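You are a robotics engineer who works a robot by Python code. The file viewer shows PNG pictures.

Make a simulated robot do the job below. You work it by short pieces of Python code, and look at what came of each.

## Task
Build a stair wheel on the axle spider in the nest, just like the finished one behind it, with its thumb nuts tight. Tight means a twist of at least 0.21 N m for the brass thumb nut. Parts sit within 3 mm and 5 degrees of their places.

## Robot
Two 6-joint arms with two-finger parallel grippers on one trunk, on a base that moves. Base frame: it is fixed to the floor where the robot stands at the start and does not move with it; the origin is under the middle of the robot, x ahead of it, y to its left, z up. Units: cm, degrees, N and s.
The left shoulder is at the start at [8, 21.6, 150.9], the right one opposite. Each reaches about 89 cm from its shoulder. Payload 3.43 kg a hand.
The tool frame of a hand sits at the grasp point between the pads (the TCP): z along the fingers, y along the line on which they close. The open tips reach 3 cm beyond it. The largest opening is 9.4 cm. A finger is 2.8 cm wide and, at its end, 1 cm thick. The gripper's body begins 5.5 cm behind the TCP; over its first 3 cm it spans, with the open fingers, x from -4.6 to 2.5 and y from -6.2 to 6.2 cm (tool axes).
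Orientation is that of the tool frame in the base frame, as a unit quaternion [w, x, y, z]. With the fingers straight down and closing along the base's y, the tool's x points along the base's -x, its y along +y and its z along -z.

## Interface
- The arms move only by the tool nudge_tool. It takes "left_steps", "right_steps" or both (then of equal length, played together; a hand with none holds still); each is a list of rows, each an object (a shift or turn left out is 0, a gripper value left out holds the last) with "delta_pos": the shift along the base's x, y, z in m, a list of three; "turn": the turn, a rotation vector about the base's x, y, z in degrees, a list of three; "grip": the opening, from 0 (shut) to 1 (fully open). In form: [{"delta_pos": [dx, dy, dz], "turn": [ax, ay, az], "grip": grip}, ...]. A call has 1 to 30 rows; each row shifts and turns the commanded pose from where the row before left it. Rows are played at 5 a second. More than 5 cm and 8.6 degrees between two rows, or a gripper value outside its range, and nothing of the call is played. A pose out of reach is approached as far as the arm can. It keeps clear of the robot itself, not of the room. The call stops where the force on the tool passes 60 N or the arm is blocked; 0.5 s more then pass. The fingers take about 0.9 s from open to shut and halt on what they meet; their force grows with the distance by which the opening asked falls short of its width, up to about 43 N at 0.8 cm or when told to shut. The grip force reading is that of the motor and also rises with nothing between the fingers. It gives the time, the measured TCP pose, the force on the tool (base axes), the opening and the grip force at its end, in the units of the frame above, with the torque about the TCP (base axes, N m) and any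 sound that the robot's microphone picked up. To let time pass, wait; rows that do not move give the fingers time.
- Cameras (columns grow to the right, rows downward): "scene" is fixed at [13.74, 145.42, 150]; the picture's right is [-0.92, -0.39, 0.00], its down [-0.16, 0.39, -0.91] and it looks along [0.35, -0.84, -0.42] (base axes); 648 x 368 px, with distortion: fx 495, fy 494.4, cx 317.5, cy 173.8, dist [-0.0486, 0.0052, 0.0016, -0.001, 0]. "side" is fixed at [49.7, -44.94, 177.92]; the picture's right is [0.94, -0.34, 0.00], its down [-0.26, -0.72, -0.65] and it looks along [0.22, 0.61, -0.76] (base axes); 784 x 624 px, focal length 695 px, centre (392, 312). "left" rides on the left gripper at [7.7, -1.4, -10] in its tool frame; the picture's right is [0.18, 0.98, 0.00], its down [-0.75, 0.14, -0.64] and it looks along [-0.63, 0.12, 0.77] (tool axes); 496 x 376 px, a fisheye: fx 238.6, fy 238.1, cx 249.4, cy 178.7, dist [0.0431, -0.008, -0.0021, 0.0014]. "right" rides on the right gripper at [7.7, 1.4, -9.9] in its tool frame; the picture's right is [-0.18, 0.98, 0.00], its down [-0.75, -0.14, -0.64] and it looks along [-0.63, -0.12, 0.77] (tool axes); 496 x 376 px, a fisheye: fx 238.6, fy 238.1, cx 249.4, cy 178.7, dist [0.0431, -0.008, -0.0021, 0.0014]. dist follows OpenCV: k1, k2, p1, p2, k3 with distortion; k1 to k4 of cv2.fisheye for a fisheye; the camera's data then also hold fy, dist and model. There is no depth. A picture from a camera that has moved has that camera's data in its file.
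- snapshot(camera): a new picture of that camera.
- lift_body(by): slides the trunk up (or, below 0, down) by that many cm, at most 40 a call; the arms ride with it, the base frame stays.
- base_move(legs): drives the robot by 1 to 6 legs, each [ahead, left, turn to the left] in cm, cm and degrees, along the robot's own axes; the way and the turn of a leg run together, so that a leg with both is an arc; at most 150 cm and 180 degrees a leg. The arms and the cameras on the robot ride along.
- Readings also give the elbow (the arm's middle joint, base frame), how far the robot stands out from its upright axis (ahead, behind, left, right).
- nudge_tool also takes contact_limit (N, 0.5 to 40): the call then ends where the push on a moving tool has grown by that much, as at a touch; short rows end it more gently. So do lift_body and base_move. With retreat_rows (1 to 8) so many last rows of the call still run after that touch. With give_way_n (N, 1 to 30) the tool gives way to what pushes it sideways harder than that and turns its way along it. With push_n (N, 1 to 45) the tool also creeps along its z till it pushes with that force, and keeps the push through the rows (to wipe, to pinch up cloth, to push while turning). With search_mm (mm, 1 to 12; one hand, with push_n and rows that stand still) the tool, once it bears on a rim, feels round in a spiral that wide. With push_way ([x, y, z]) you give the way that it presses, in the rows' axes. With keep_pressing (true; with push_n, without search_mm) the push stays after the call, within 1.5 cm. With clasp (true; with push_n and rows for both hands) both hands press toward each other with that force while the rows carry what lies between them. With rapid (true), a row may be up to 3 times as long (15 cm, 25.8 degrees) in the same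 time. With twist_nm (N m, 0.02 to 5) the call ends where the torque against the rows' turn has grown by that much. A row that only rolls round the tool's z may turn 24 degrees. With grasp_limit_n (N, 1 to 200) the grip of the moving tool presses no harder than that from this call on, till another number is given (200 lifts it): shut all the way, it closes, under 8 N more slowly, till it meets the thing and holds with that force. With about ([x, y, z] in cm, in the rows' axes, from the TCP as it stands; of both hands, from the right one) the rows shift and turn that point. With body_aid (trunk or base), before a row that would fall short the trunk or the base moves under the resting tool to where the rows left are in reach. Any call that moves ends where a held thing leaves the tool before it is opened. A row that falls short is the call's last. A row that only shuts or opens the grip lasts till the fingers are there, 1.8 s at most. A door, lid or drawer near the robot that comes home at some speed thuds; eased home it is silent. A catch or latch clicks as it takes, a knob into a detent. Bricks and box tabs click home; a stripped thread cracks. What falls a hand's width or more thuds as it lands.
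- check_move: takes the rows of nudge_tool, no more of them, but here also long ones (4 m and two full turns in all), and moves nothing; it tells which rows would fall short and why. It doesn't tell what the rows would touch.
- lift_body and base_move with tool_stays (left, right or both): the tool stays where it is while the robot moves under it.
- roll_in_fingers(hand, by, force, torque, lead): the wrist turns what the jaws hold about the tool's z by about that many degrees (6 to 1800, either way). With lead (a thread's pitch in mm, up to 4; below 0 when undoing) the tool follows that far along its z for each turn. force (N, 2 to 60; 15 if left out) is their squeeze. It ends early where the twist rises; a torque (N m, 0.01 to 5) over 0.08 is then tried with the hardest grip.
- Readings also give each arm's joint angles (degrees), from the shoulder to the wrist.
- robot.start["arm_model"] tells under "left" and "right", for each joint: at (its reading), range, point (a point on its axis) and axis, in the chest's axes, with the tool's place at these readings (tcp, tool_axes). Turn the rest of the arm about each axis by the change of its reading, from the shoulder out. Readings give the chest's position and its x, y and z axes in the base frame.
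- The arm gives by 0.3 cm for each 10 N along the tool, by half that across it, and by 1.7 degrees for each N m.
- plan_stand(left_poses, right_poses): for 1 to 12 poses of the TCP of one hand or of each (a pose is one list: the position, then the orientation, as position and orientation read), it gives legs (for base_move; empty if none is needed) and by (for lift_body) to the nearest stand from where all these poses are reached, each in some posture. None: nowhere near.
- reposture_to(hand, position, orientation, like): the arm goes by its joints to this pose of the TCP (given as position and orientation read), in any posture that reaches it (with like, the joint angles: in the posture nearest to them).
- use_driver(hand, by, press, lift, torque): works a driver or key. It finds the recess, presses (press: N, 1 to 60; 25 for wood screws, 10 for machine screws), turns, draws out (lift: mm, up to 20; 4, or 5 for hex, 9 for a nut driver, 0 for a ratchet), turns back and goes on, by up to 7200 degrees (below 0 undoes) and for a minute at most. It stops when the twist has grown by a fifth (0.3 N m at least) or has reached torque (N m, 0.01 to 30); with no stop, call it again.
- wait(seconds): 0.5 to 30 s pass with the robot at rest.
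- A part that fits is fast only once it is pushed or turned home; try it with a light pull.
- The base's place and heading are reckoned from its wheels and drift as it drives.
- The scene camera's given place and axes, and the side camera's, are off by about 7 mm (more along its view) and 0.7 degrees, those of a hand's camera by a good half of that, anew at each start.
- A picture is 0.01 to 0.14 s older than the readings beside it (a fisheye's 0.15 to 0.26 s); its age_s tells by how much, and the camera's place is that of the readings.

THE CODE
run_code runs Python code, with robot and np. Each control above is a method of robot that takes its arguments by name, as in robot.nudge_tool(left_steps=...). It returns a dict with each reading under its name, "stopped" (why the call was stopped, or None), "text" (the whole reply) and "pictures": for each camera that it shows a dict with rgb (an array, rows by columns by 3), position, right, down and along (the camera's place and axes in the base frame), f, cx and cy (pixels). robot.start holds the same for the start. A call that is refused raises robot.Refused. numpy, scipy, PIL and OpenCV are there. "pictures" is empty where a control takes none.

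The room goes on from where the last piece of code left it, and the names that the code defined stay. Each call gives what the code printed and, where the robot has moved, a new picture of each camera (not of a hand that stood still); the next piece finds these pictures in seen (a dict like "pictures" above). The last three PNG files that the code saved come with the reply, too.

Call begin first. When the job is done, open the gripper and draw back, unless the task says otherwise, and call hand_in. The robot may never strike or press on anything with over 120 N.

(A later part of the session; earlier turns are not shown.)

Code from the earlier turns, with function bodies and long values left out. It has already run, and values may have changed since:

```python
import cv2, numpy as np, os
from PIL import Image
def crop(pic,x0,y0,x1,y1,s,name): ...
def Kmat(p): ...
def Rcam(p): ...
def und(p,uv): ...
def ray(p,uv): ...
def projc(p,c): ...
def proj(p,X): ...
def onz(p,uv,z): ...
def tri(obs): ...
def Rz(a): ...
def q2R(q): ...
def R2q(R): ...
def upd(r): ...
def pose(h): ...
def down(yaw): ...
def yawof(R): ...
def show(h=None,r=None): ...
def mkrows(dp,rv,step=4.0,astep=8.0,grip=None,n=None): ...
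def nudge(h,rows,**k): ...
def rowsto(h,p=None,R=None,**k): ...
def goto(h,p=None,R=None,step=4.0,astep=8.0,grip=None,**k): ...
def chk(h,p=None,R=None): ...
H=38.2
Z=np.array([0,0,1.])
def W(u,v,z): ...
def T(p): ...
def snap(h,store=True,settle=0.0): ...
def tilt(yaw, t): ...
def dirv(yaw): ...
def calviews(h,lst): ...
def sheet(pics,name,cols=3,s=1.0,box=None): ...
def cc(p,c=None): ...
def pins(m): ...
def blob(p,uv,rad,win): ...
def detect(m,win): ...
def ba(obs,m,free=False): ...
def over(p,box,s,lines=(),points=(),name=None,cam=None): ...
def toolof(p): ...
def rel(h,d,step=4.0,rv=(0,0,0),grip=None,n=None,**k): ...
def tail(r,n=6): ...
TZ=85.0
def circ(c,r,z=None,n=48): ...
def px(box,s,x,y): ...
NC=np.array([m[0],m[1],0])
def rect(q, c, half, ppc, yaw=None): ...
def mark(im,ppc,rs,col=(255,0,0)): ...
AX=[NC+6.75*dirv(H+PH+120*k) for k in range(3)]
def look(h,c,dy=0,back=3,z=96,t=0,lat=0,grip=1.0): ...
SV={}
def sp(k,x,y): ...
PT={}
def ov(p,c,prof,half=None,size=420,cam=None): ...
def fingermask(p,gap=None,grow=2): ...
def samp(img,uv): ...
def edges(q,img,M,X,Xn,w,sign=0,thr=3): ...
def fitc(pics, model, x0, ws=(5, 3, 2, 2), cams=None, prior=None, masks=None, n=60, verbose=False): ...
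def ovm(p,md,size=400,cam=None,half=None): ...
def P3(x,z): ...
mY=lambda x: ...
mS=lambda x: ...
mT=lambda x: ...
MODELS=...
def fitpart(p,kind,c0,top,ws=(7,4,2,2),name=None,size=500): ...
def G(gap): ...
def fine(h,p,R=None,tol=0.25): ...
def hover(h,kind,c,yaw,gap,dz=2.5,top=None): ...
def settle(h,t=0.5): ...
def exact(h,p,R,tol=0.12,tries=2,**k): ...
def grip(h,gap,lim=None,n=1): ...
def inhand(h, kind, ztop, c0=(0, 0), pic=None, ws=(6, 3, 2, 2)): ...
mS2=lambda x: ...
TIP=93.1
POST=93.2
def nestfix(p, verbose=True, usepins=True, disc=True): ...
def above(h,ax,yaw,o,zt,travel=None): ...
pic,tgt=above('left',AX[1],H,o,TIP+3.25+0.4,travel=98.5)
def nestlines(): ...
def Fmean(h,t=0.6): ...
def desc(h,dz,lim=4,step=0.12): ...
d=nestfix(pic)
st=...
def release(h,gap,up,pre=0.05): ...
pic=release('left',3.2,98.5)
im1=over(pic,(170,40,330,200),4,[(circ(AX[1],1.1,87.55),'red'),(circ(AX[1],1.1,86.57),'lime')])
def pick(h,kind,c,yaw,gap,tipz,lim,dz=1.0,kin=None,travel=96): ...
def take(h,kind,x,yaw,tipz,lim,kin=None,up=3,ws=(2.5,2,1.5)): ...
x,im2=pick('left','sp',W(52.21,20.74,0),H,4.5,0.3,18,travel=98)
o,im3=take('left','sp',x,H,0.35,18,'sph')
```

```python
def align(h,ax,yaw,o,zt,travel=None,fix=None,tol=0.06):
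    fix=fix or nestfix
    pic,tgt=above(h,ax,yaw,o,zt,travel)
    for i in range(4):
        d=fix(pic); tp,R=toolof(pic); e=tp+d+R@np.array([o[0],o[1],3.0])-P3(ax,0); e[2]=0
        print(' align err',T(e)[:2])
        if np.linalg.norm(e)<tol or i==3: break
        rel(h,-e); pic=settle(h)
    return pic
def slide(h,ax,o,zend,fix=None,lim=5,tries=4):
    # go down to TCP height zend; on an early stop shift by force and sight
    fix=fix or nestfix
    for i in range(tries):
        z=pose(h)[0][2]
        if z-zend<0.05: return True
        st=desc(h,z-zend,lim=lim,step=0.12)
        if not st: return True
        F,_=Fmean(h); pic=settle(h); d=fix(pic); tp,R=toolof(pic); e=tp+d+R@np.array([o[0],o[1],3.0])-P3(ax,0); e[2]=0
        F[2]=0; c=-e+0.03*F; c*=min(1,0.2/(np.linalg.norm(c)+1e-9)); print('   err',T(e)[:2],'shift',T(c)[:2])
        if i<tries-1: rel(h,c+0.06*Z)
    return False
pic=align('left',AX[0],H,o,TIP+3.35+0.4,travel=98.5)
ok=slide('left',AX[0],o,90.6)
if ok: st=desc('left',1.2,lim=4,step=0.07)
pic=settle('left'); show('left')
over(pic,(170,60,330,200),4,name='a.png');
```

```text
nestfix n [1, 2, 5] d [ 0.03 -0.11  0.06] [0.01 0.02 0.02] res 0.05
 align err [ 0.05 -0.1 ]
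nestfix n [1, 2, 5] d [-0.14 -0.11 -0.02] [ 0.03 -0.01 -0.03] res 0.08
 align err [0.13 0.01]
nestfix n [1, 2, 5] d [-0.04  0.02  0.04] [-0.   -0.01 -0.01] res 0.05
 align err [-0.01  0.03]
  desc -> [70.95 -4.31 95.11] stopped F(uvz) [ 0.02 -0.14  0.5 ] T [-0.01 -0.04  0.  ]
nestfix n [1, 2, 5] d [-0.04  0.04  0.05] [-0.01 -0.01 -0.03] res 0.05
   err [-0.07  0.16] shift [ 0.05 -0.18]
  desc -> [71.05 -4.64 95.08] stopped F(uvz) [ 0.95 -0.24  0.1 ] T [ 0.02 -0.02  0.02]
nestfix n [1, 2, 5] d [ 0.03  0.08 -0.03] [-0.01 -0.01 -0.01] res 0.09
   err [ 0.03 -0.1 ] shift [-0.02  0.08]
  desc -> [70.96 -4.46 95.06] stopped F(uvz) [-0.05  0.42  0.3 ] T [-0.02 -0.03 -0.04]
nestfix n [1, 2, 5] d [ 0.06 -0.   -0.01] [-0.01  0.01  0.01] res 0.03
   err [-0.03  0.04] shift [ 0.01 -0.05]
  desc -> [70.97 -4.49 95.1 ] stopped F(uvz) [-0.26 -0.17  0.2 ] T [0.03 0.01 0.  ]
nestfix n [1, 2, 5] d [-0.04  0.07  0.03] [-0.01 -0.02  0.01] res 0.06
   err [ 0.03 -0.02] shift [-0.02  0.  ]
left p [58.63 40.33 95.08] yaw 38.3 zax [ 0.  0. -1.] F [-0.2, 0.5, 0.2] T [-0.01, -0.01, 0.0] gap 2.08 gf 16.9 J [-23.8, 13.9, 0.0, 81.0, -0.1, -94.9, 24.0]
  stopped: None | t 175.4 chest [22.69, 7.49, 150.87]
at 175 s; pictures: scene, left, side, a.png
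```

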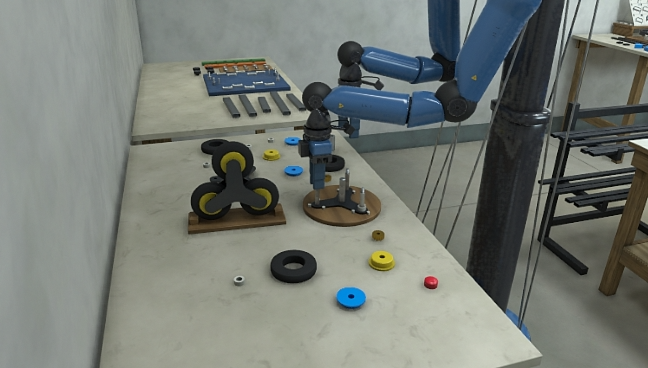

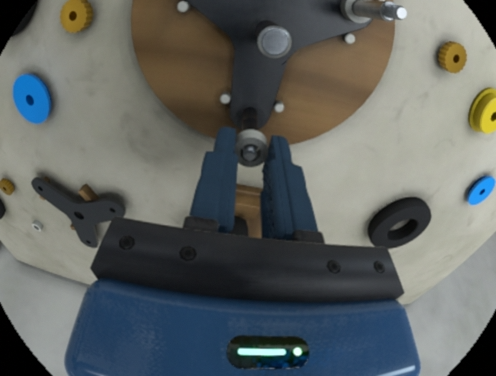

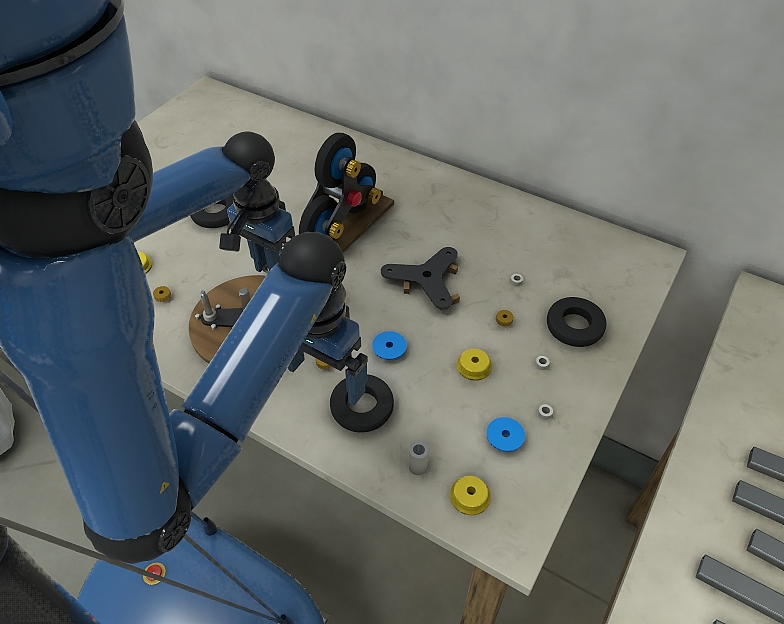

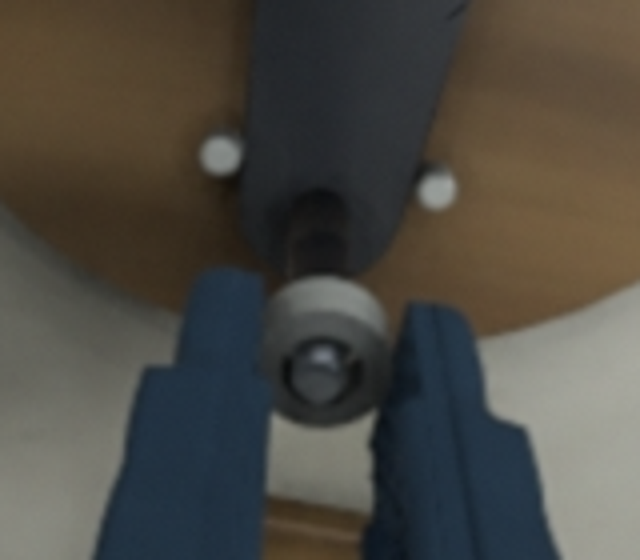

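```python
tp,R=toolof(pic); d=nestfix(pic); q=cc(pic); q['position']=q['position']+d
c=tp+d+R@o
im1=over(pic,(228,125,278,175),12,[(circ(AX[0],0.4,TIP),'red'),(circ(c,0.62),'lime'),(circ(c,1.1),'lime')],cam=q)
r=nudge('left',[{}]*2,push_n=5,search_mm=2); tail(r); show('left')
pic=settle('left'); d=nestfix(pic); tp,R=toolof(pic); print(T(tp+d+R@o-AX[0]))
q=cc(pic); q['position']=q['position']+d; c=tp+d+R@o
im2=over(pic,(228,125,278,175),12,[(circ(AX[0],0.4,TIP),'red'),(circ(c,0.62),'lime'),(circ(c,1.1),'lime')],cam=q)
sheet([im1,im2],'a.png',2)
```

```text
nestfix n [1, 2, 5] d [-0.04  0.07  0.02] [-0.01 -0.02  0.  ] res 0.05
   left joints allow a turn about the tool's z of: [190.0, -140.0] | the left tool went since the first touch: [0.29, -0.02, -0.03]
left p [58.84 40.56 90.06] yaw 39.6 zax [-0.02 -0.02 -1.  ] F [-4.6, -1.5, 6.7] T [0.0, 0.15, -0.02] gap 2.08 gf 17.0 J [-23.5, 16.6, 0.0, 67.8, 0.7, -85.9, 24.9]
  stopped: None | t 198.1 chest [22.69, 7.48, 150.87]
nestfix n [5] d [0.12 0.04 0.01] [-0.02  0.01  0.01] res 0.03
[ 0.2  -0.15 87.56]
at 199 s; pictures: scene, left, side, a.png
```

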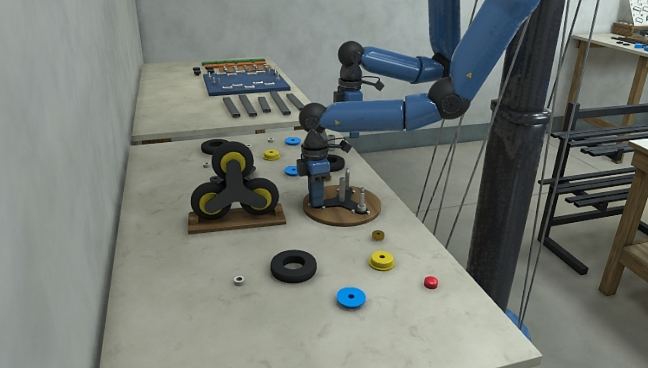

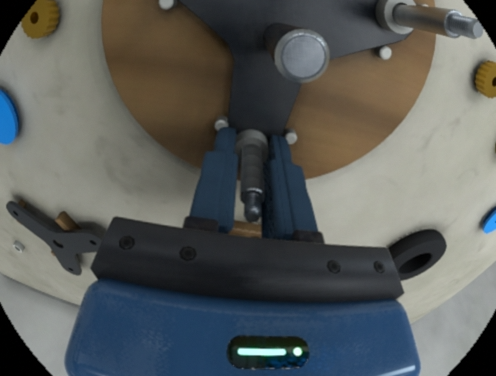

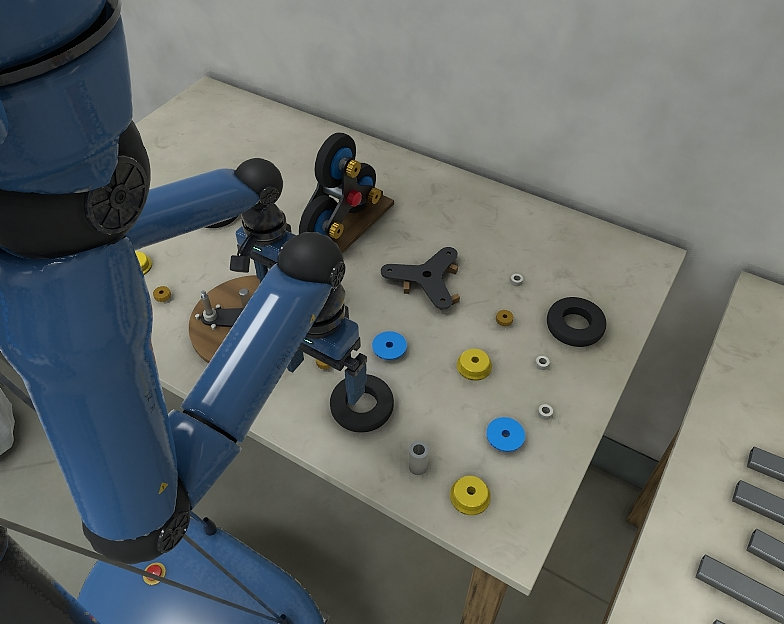

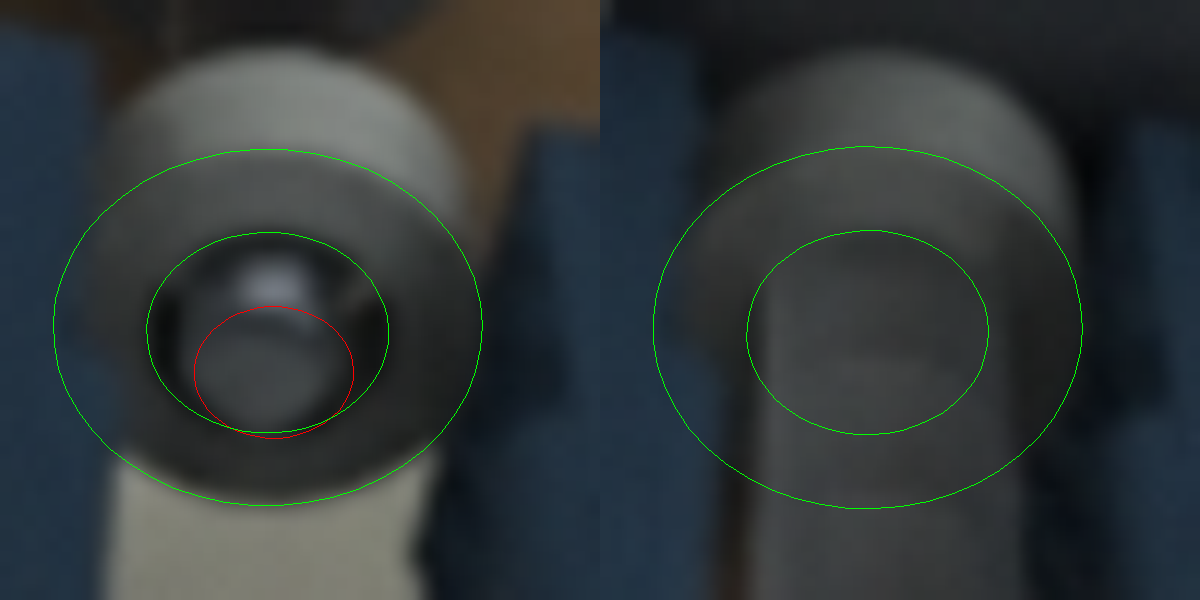

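```python
F,_=Fmean('left'); print(T(F))
rel('left',W(-0.15,0.05,0.25)); print(T(Fmean('left')[0]))
pic=release('left',3.4,98.5,pre=0); show('left')
d=nestfix(pic); q=cc(pic); q['position']=q['position']+d
im1=over(pic,(150,0,400,200),4,[(circ(a,1.1,87.55),'red') for a in AX[:2]]+[(circ(a,1.1,86.57),'lime') for a in AX[:2]]+[(circ(a,0.4,TIP),'red') for a in AX]+[(circ(NC,0.8,POST),'red')],name='a.png',cam=q)
goto('left',W(66,10,100),down(H)); goto('left',W(62,22,100),down(H))
SV['g']=look('right',W(58,-46,0),0,5,99)
SV['h']=look('right',W(58,-46,0),-50,6,98)
SV['i']=look('right',W(70,-48,0),0,4,98)
SV['j']=look('right',W(72,-50,0),-50,5,97)
SV['k']=look('right',W(68,-28,0),0,6,97)
SV['l']=look('right',W(64,-28,0),60,5,97)
sheet([SV[k] for k in 'ghijkl' if SV[k]],'b.png',3,1.3,(60,0,440,260))
```

```text
[-3.23  3.18  5.7 ]
[-1.32 -0.87  0.2 ]
left p [58.85 40.37 98.38] yaw 39.2 zax [-0.02 -0.02 -1.  ] F [-0.4, 1.3, 0.1] T [0.02, -0.02, 0.0] gap 3.37 gf 0.2 J [-23.5, 15.2, 0.0, 85.3, 0.7, -101.6, 24.7]
  stopped: None | t 205.7 chest [22.7, 7.33, 150.88]
nestfix n [1, 2, 5, 9] d [-0.03  0.03  0.03] [-0.    0.08  0.06] res 0.25
at 223 s; pictures: scene, right, left, side, a.png, b.png
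```

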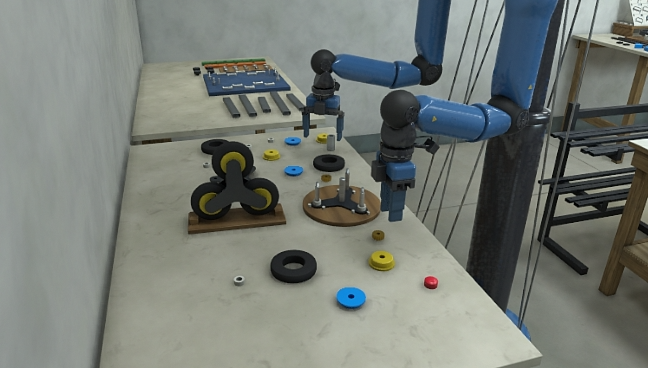

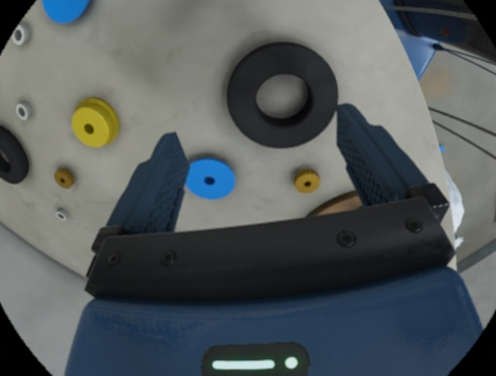

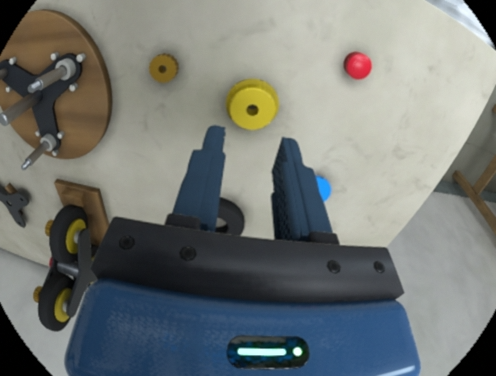

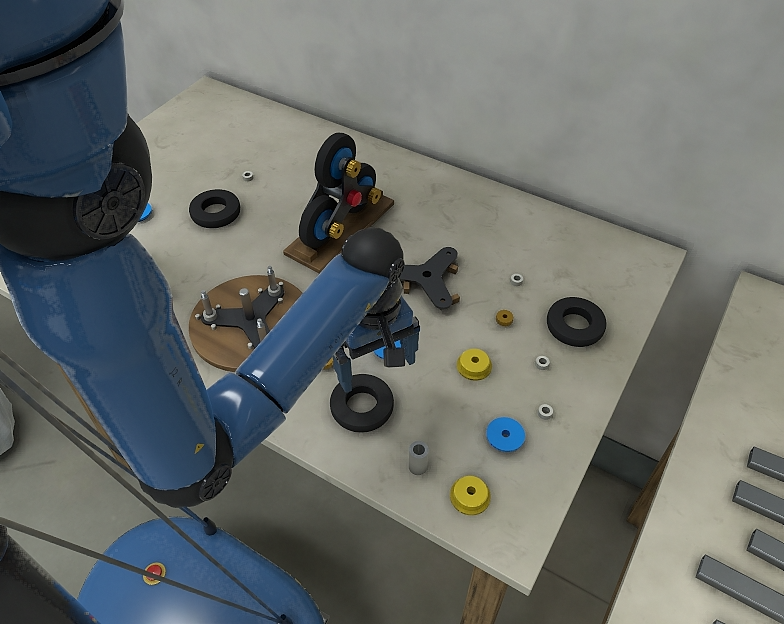

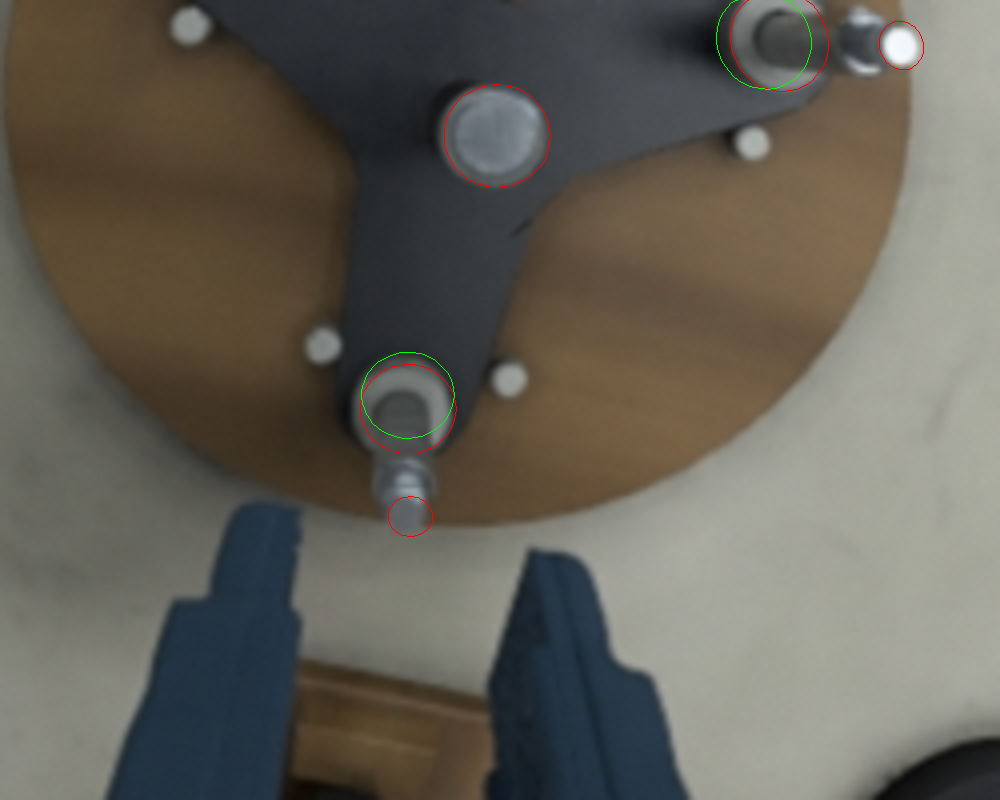

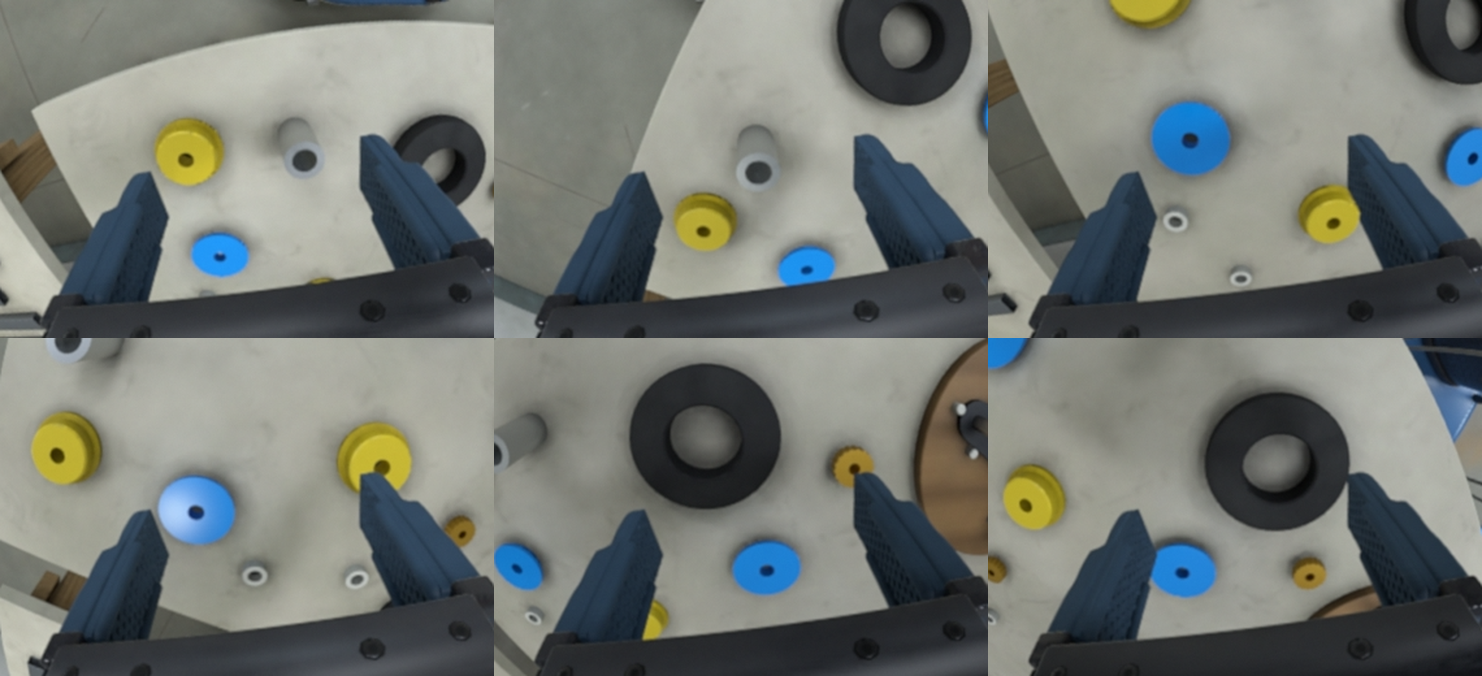

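```python
def sp2(k,x,y):
    i='ghijkl'.index(k); return (cc(SV[k]),np.array([(x-494*(i%3))/1.3+60-0.5,(y-338*(i//3))/1.3-0.5]))
for nm,o_ in {'sleeve':[sp2('g',304,160),sp2('h',758,172),sp2('j',69,342)],
 'yelB':[sp2('g',186,160),sp2('h',703.5,231),sp2('j',57,456)],
 'blueB':[sp2('g',220,257),sp2('h',807,270),sp2('i',1190,141),sp2('j',196,512),sp2('k',517,569)],
 'sp1':[sp2('i',1175,222),sp2('j',255,576),sp2('k',534,618)],
 'sp6':[sp2('i',1240,279),sp2('j',357,580)],
 'yelA':[sp2('i',1333,223),sp2('j',382,467),sp2('l',1026,506)],
 'blueA':[sp2('i',1472,159),sp2('k',767,571),sp2('l',1182,573)],
 'nutM':[sp2('k',854,469),sp2('l',1310,577)],
 'nutR':[sp2('j',462,535),sp2('l',991,571)],
 'tyreM':[sp2('h',912,37),sp2('k',703,443),sp2('l',1278,469)]}.items():
    X,e=tri(o_); PT[nm]=X; print(nm,T(X),np.ravel(e))
ims=[]
mV=lambda x:[(P3(x,x[2]),x[3],'all',0),(P3(x,x[2]),x[4],'all',1),(P3(x,x[5]),x[3],'near',0)]
pics=[SV[k] for k in 'gh']; x,e=fitc(pics,mV,[*PT['sleeve'],1.25,0.83,85],ws=(3,2,1.5)); print('sleeve',T(P3(x,0)),x[2:],e); ims+=[ovm(p,mV(x),half=35) for p in pics]; PT['sleeve']=x[:3]
mB=lambda x:[(P3(x,x[2]),x[3],'far',0),(P3(x,x[2]),x[4],'all',0),(P3(x,x[5]),x[3],'near',0)]
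pics=[SV[k] for k in 'gijk']; x,e=fitc(pics,mB,[*PT['blueB'][:2],86.1,2.88,0.61,85.8],ws=(3,2,1.5)); print('blueB',T(P3(x,0)),x[2:],e); ims+=[ovm(p,mB(x)) for p in pics]
pics=[SV[k] for k in 'ijk']; x,e=fitc(pics,mS2,[*PT['sp1'][:2],85.95,1.1,0.62,85],ws=(2,1.5,1.5)); print('sp1',T(P3(x,0)),x[2:],e); ims+=[ovm(p,mS2(x)) for p in pics]
sheet(ims,'a.png',3)
```

```text
sleeve [ 55.83 -43.27  89.83] [-0.3 -0.  -0.7  0.9  0.9 -1.4]
yelB [ 55.7  -51.93  86.74] [ 0.5 -0.3 -0.6  0.8  0.7 -0.3]
blueB [ 67.03 -51.91  86.18] [ 0.7 -0.  -0.4  0.6 -0.2 -0.1  0.4  0.4  0.1 -0.5]
sp1 [ 74.27 -55.39  85.87] [ 0.1  0.   0.4  0.1 -0.3 -0.2]
sp6 [ 82.77 -51.14  85.88] [ 0.  -0.1  0.   0.1]
yelA [ 76.52 -41.67  86.69] [ 0.1 -0.1 -0.1  0.3  0.1  0.1]
blueA [ 72.1  -28.    86.21] [-0.2 -0.2 -0.3 -0.4 -0.1  0.8]
nutM [ 63.94 -20.54  86.27] [-0.2 -0.4 -0.2  0.3]
nutR [ 88.57 -41.8   85.64] [-0.8  0.3  0.4  0.7]
tyreM [ 60.22 -30.38  86.73] [-0.1  1.2  0.5 -0.5  0.5  0.2]
sleeve [ 55.9 -43.2   0. ] [89.86  1.41  0.83 84.75] (289, 0.07)
blueB [ 67.01 -51.89   0.  ] [86.26  2.87  0.59 86.1 ] (462, 0.19)
sp1 [ 74.13 -55.26   0.  ] [86.11  1.09  0.58 84.97] (440, 0.18)
at 223 s; pictures: a.png
```

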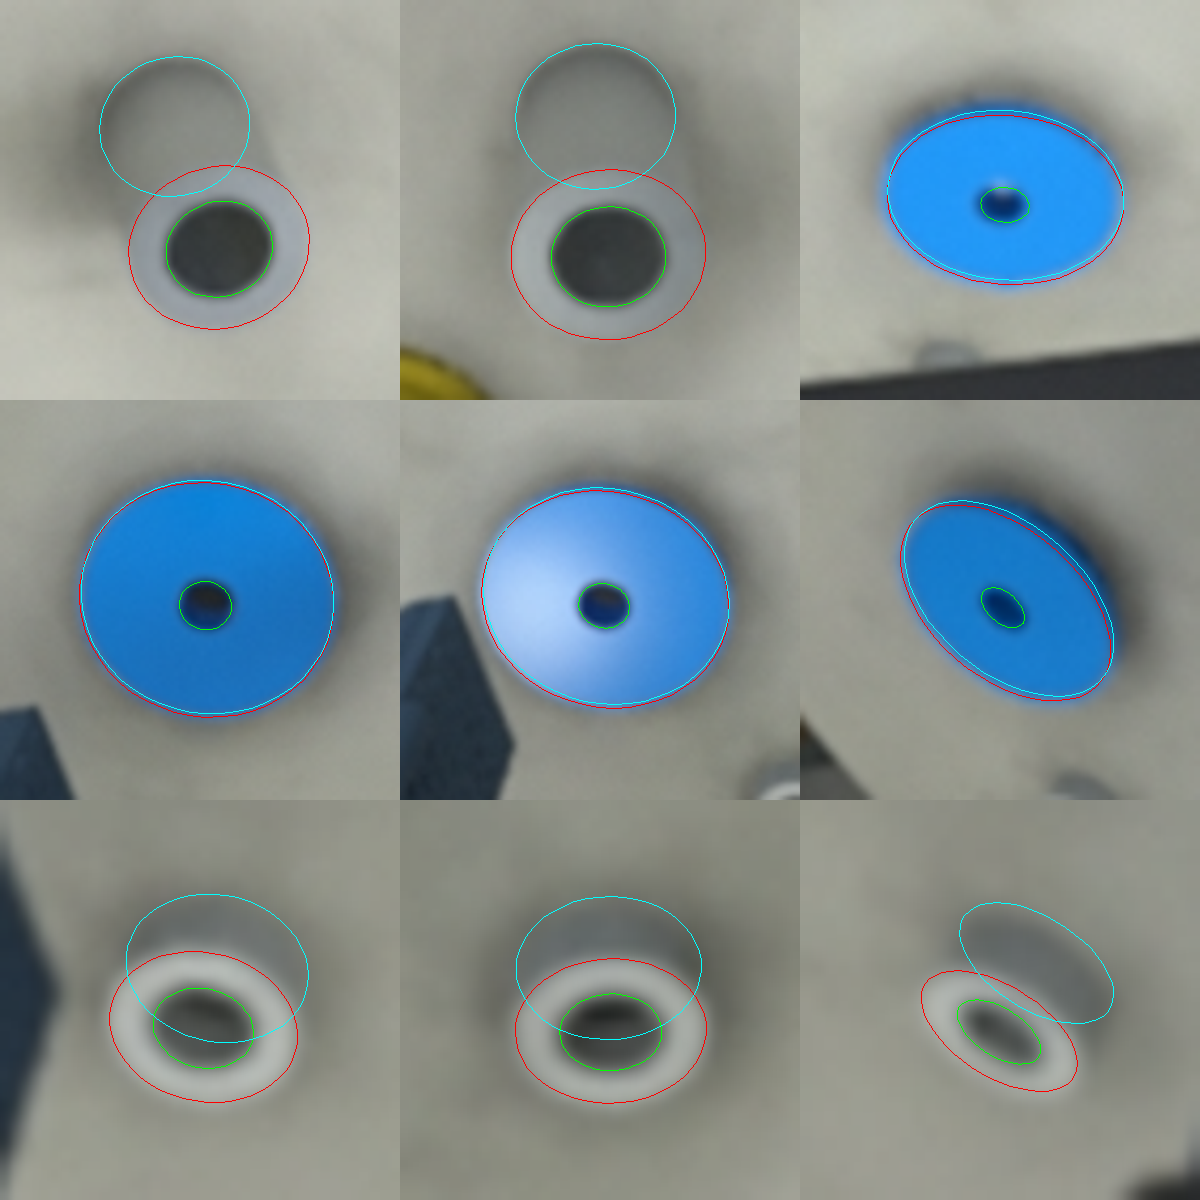

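```python
MODELS['blue']=dict(h=1.2,m=lambda c,t:[(P3(c,t),2.87,'far',0),(P3(c,t),0.6,'all',0)])
x,im2=pick('right','sp',W(74.15,-55.3,0),H,4.5,0.35,18,travel=96)
o,im3=take('right','sp',x,H,0.35,18,'sph')
goto('right',P3(pose('right')[0],98.5))
goto('right',W(62,-25,98.5))
pic=align('right',AX[2],H,o,TIP+3.35+0.4,travel=98.5)
st=desc('right',2.6,lim=5)
pic=settle('right')
def tipview(pic,ax,o,rr=(0.62,1.1),half=28,size=500,fix=None):
    d=(fix or nestfix)(pic); tp,R=toolof(pic); q=cc(pic); q['position']=q['position']+d; c=tp+d+R@o
    print('  part-axle',T(c-ax)); u=proj(q,c)[0]
    return over(pic,(u[0]-half,u[1]-half,u[0]+half,u[1]+half),size/2/half,[(circ(ax,0.4,TIP),'red')]+[(circ(c,r),'lime') for r in rr],cam=q)
sheet([im2,im3,tipview(pic,AX[2],o)],'a.png',3)
```

```text
part [ 74.23 -55.35  85.98] (91, 0.07) tool [ 74.18 -55.2   89.97] off(tool) [-0.05 -0.15  3.99]
in hand [-0.08 -0.    2.55] (51, 0.21) gap 2.08 gf 15.8
nestfix n [3, 4, 5, 6, 8, 9] d [-0.01  0.02 -0.09] [ 0.07  0.07 -0.13] res 0.18
 align err [-0.06  0.06]
nestfix n [3, 4, 5, 6, 8, 9] d [ 0.05 -0.06 -0.03] [ 0.02  0.06 -0.  ] res 0.1
 align err [0.06 0.05]
nestfix n [3, 4, 5, 6, 8, 9] d [ 0.02 -0.03 -0.05] [ 0.04  0.04 -0.03] res 0.13
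 align err [-0.04 -0.07]
nestfix n [3, 4, 5, 6, 8, 9] d [ 0.02 -0.03 -0.05] [ 0.04  0.05 -0.03] res 0.15
 align err [-0.04 -0.07]
  desc -> [ 60.69 -10.57  94.23] free F(uvz) [ 0.57 -0.57 -0.4 ] T [-0.03 -0.02  0.03]
nestfix n [3, 4, 5, 6, 8, 9] d [ 0.02 -0.05  0.  ] [ 0.06  0.12 -0.08] res 0.16
  part-axle [ 0.03  0.01 91.73]
at 252 s; pictures: scene, right, side, a.png
```

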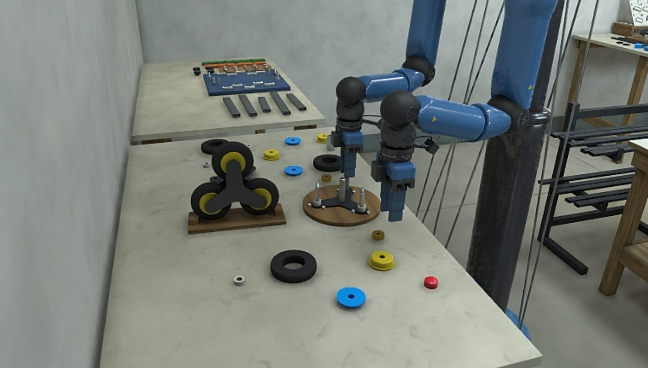

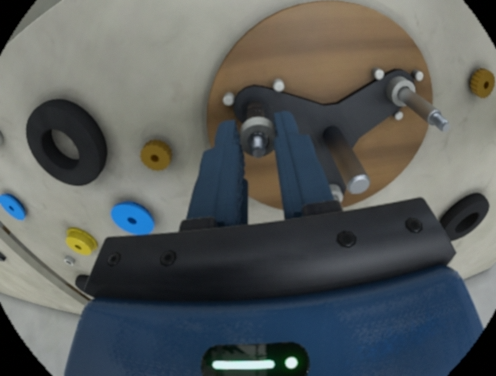

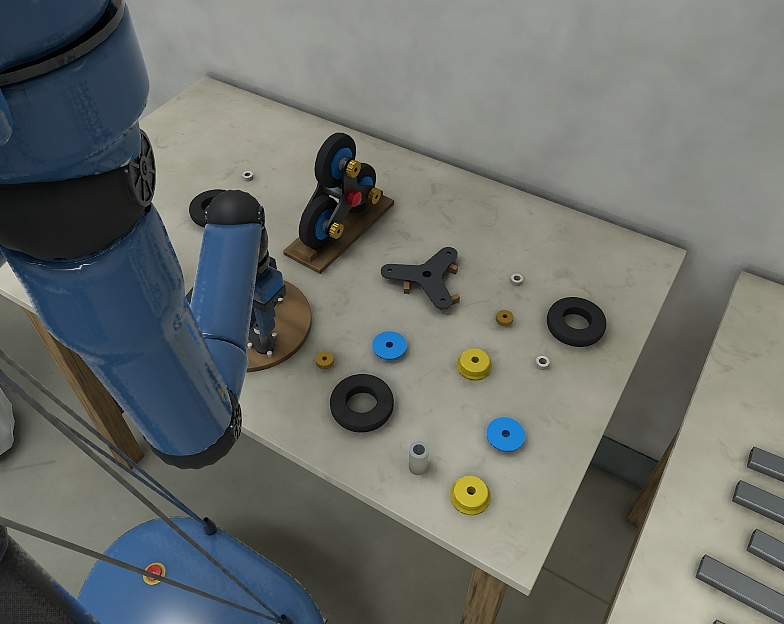

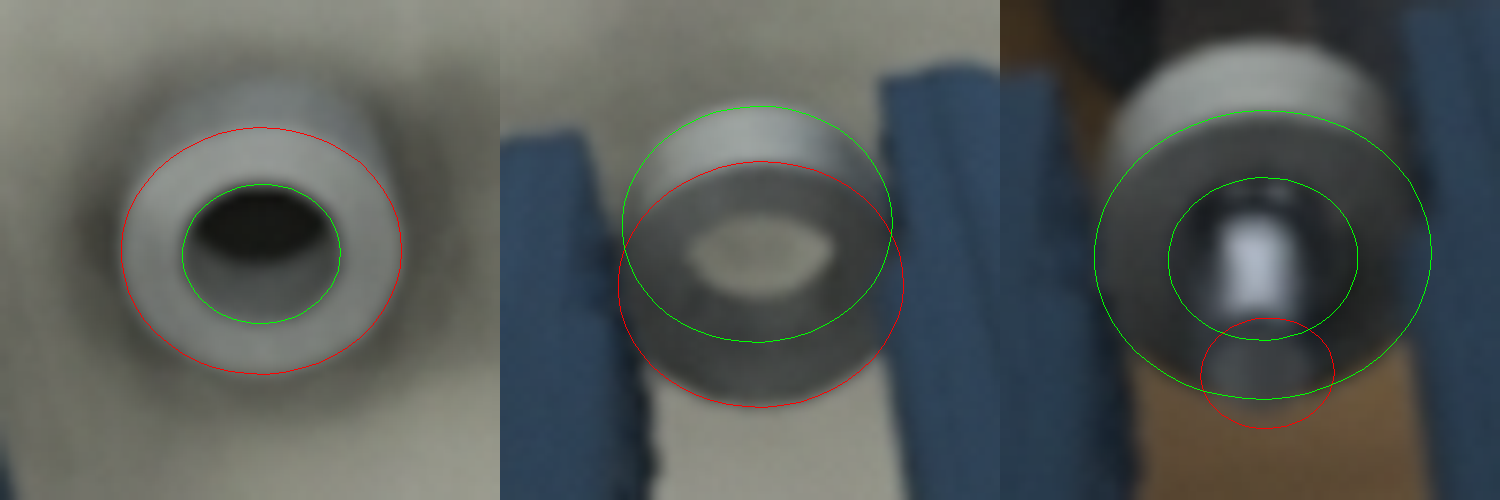

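```python
st=desc('right',3.5,lim=5,step=0.2)
if not st: st=desc('right',1.2,lim=4,step=0.07)
print(pose('right')[0][2])
if pose('right')[0][2]<90.4:
    pic=release('right',3.3,98.5)
    d=nestfix(pic); q=cc(pic); q['position']=q['position']+d
    im1=over(pic,(200,40,440,200),2.5,[(circ(a,1.1,87.58),'red') for a in AX]+[(circ(a,0.4,TIP),'red') for a in AX]+[(circ(NC,0.8,POST),'red')],cam=q)
    MODELS['slv']=dict(h=5.0,m=lambda c,t:[(P3(c,t),1.4,'all',0),(P3(c,t),0.83,'all',1)])
    MODELS['slvh']=dict(h=5.0,m=lambda c,t:[(P3(c,t),1.4,'all',0),(P3(c,t),0.83,'all',1),(P3(c,t-5),1.4,'near',0)])
    x,im2=pick('right','slv',W(55.85,-43.2,0),H,5.5,3,18,travel=98.5)
    o,im3=take('right','slv',x,H,3.0,20,'slvh')
    sheet([im1,im2,im3],'a.png',3)
```

```text
desc -> [ 60.8  -10.5   90.76] free F(uvz) [0.17 0.38 0.5 ] T [ 0.   -0.01  0.01]
  desc -> [ 60.78 -10.7   90.15] stopped F(uvz) [-0.1  0.2  1.4] T [-0.04  0.   -0.04]
90.15
nestfix n [3, 4, 5, 6, 7, 8] d [0.03 0.01 0.03] [ 0.01  0.03 -0.08] res 0.41
part [ 55.87 -43.17  90.  ] (120, 0.15) tool [ 55.93 -43.04  93.96] off(tool) [ 0.05 -0.11  3.96]
in hand [0.06 0.01 1.02] (101, 0.28) gap 2.71 gf 16.4
at 279 s; pictures: scene, right, side, a.png
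```

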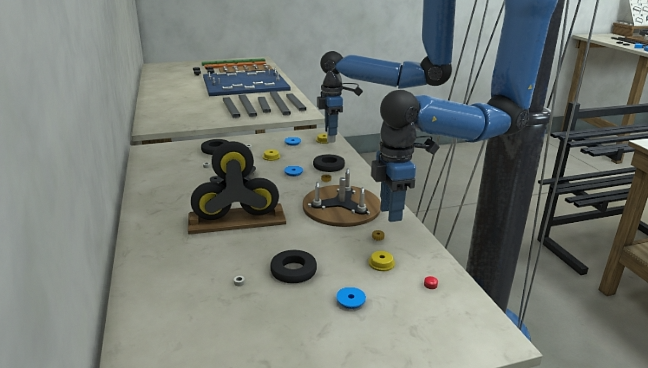

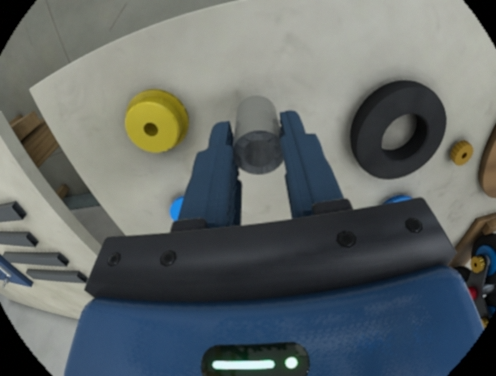

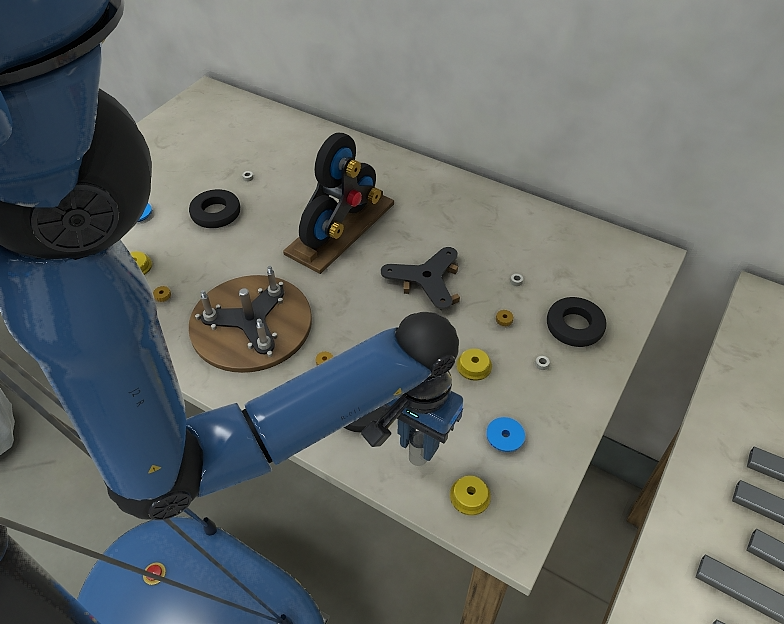

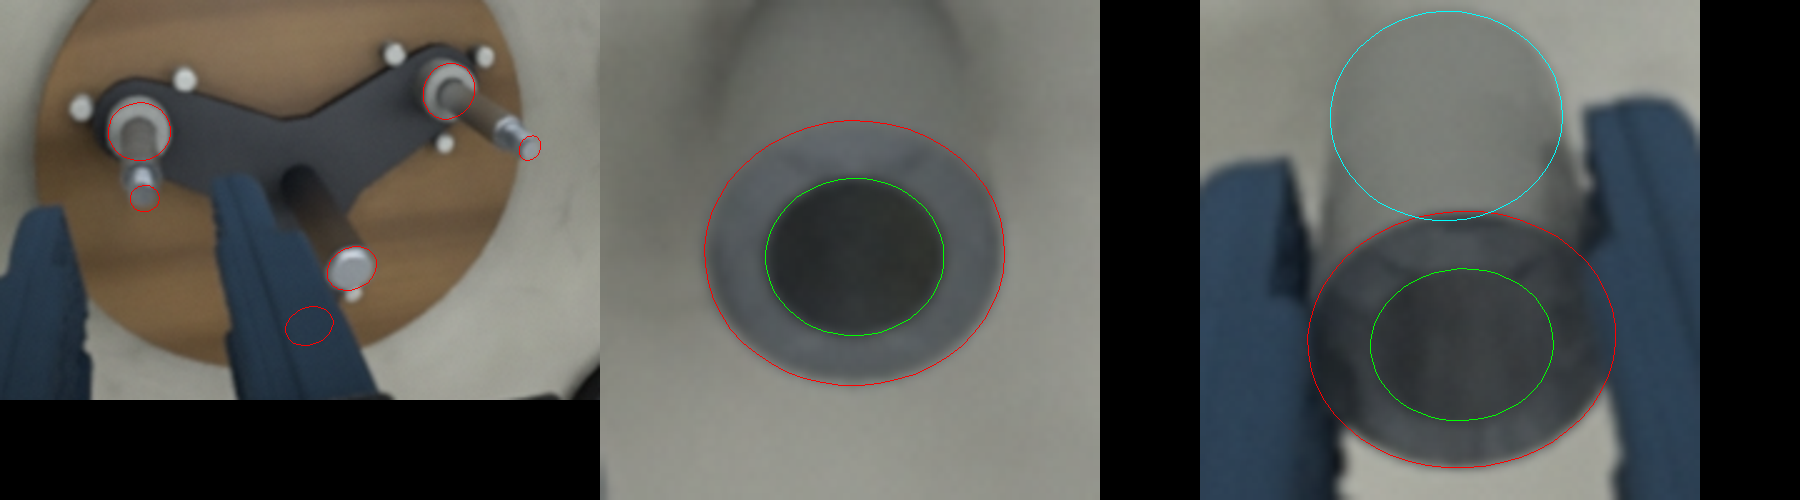

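```python
goto('right',P3(pose('right')[0],101.5))
goto('right',W(62,-22,101.5))
pic=align('right',NC,H,o,POST+6+0.4,travel=101.5)
st=desc('right',1.6,lim=5,step=0.08)
pic=settle('right'); show('right')
Image.fromarray(tipview(pic,NC,o,(0.83,1.4),half=60,size=700)).save('a.png')
```

```text
nestfix n [3, 4, 5, 6, 7, 8] d [ 0.06 -0.01 -0.06] [ 0.    0.02 -0.06] res 0.09
 align err [0.07 0.  ]
nestfix n [3, 4, 5, 6, 7, 8] d [-0.1  -0.02  0.05] [ 0.03 -0.02 -0.02] res 0.06
 align err [-0.05 -0.06]
nestfix n [3, 4, 5, 6, 7, 8] d [ 0.09 -0.02 -0.05] [-0.01  0.02 -0.02] res 0.08
 align err [-0.02 -0.05]
  desc -> [64.09 -4.58 98.02] free F(uvz) [ 0.19 -0.4  -1.  ] T [-0.05  0.   -0.01]
right p [53.22 36.1  98.01] yaw 37.9 zax [-0.  0. -1.] F [-0.8, 0.0, -0.5] T [-0.05, -0.03, 0.0] gap 2.7 gf 21.2 J [-36.6, 10.5, 0.0, 90.8, 0.1, -101.3, 36.8]
  stopped: None | t 292.7 chest [22.7, 7.36, 150.86]
nestfix n [3, 4, 5, 6, 7, 8] d [ 0.07 -0.17 -0.04] [0.03 0.03 0.  ] res 0.06
  part-axle [ 0.11 -0.01 96.95]
at 293 s; pictures: scene, right, side, a.png
```

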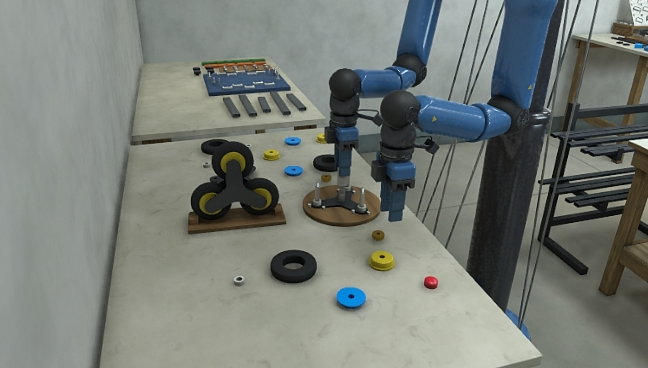

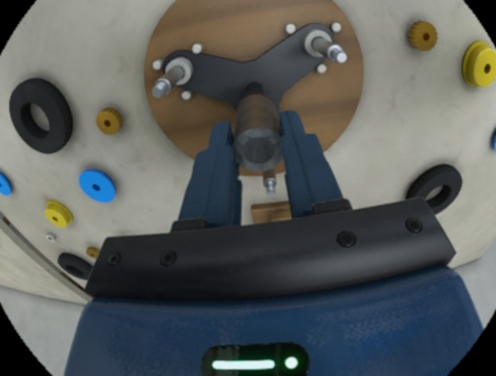

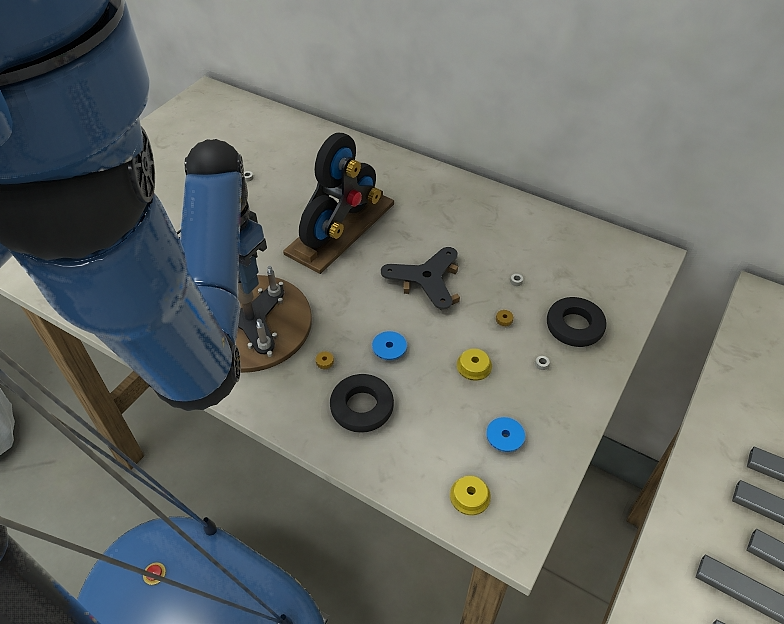

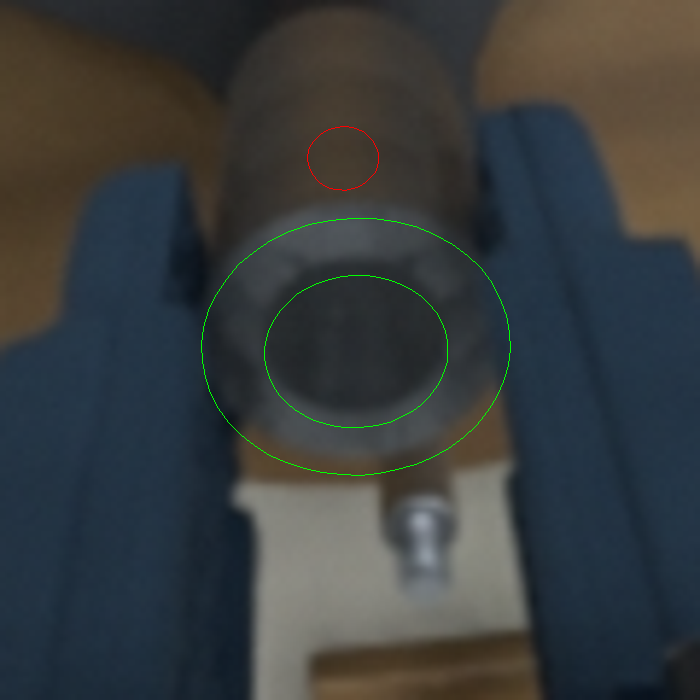

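```python
st=desc('right',4.6,lim=5,step=0.16)
if not st: st=desc('right',1.4,lim=4,step=0.07)
pic=settle('right'); z=pose('right')[0][2]; print(z)
im1=tipview(pic,NC,o,(0.83,1.4),half=60,size=500)
if z<93.2:
    pic=release('right',4.0,99)
    d=nestfix(pic); q=cc(pic); q['position']=q['position']+d
    im2=over(pic,(190,50,320,180),4,[(circ(NC,1.4,91.6),'lime'),(circ(NC,1.4,86.6),'lime'),(circ(NC,0.8,POST),'red')],cam=q)
    sheet([im1,im2],'a.png',2)
else: sheet([im1],'a.png',2)
```

```text
desc -> [64.22 -4.68 93.38] free F(uvz) [ 0.79 -0.62 -0.7 ] T [-0.03 -0.02  0.01]
  desc -> [64.24 -4.63 92.91] stopped F(uvz) [-0.71 -0.58  1.2 ] T [-0.03  0.01 -0.01]
92.99736392886805
nestfix n [3, 4, 5, 6, 7, 8] d [-0.04 -0.09 -0.1 ] [ 0.04  0.   -0.01] res 0.1
  part-axle [ 0.09  0.02 91.96]
nestfix n [2, 3, 4, 5, 6, 7, 8] d [0.02 0.06 0.04] [-0.01  0.01 -0.07] res 0.08
at 307 s; pictures: scene, right, side, a.png
```

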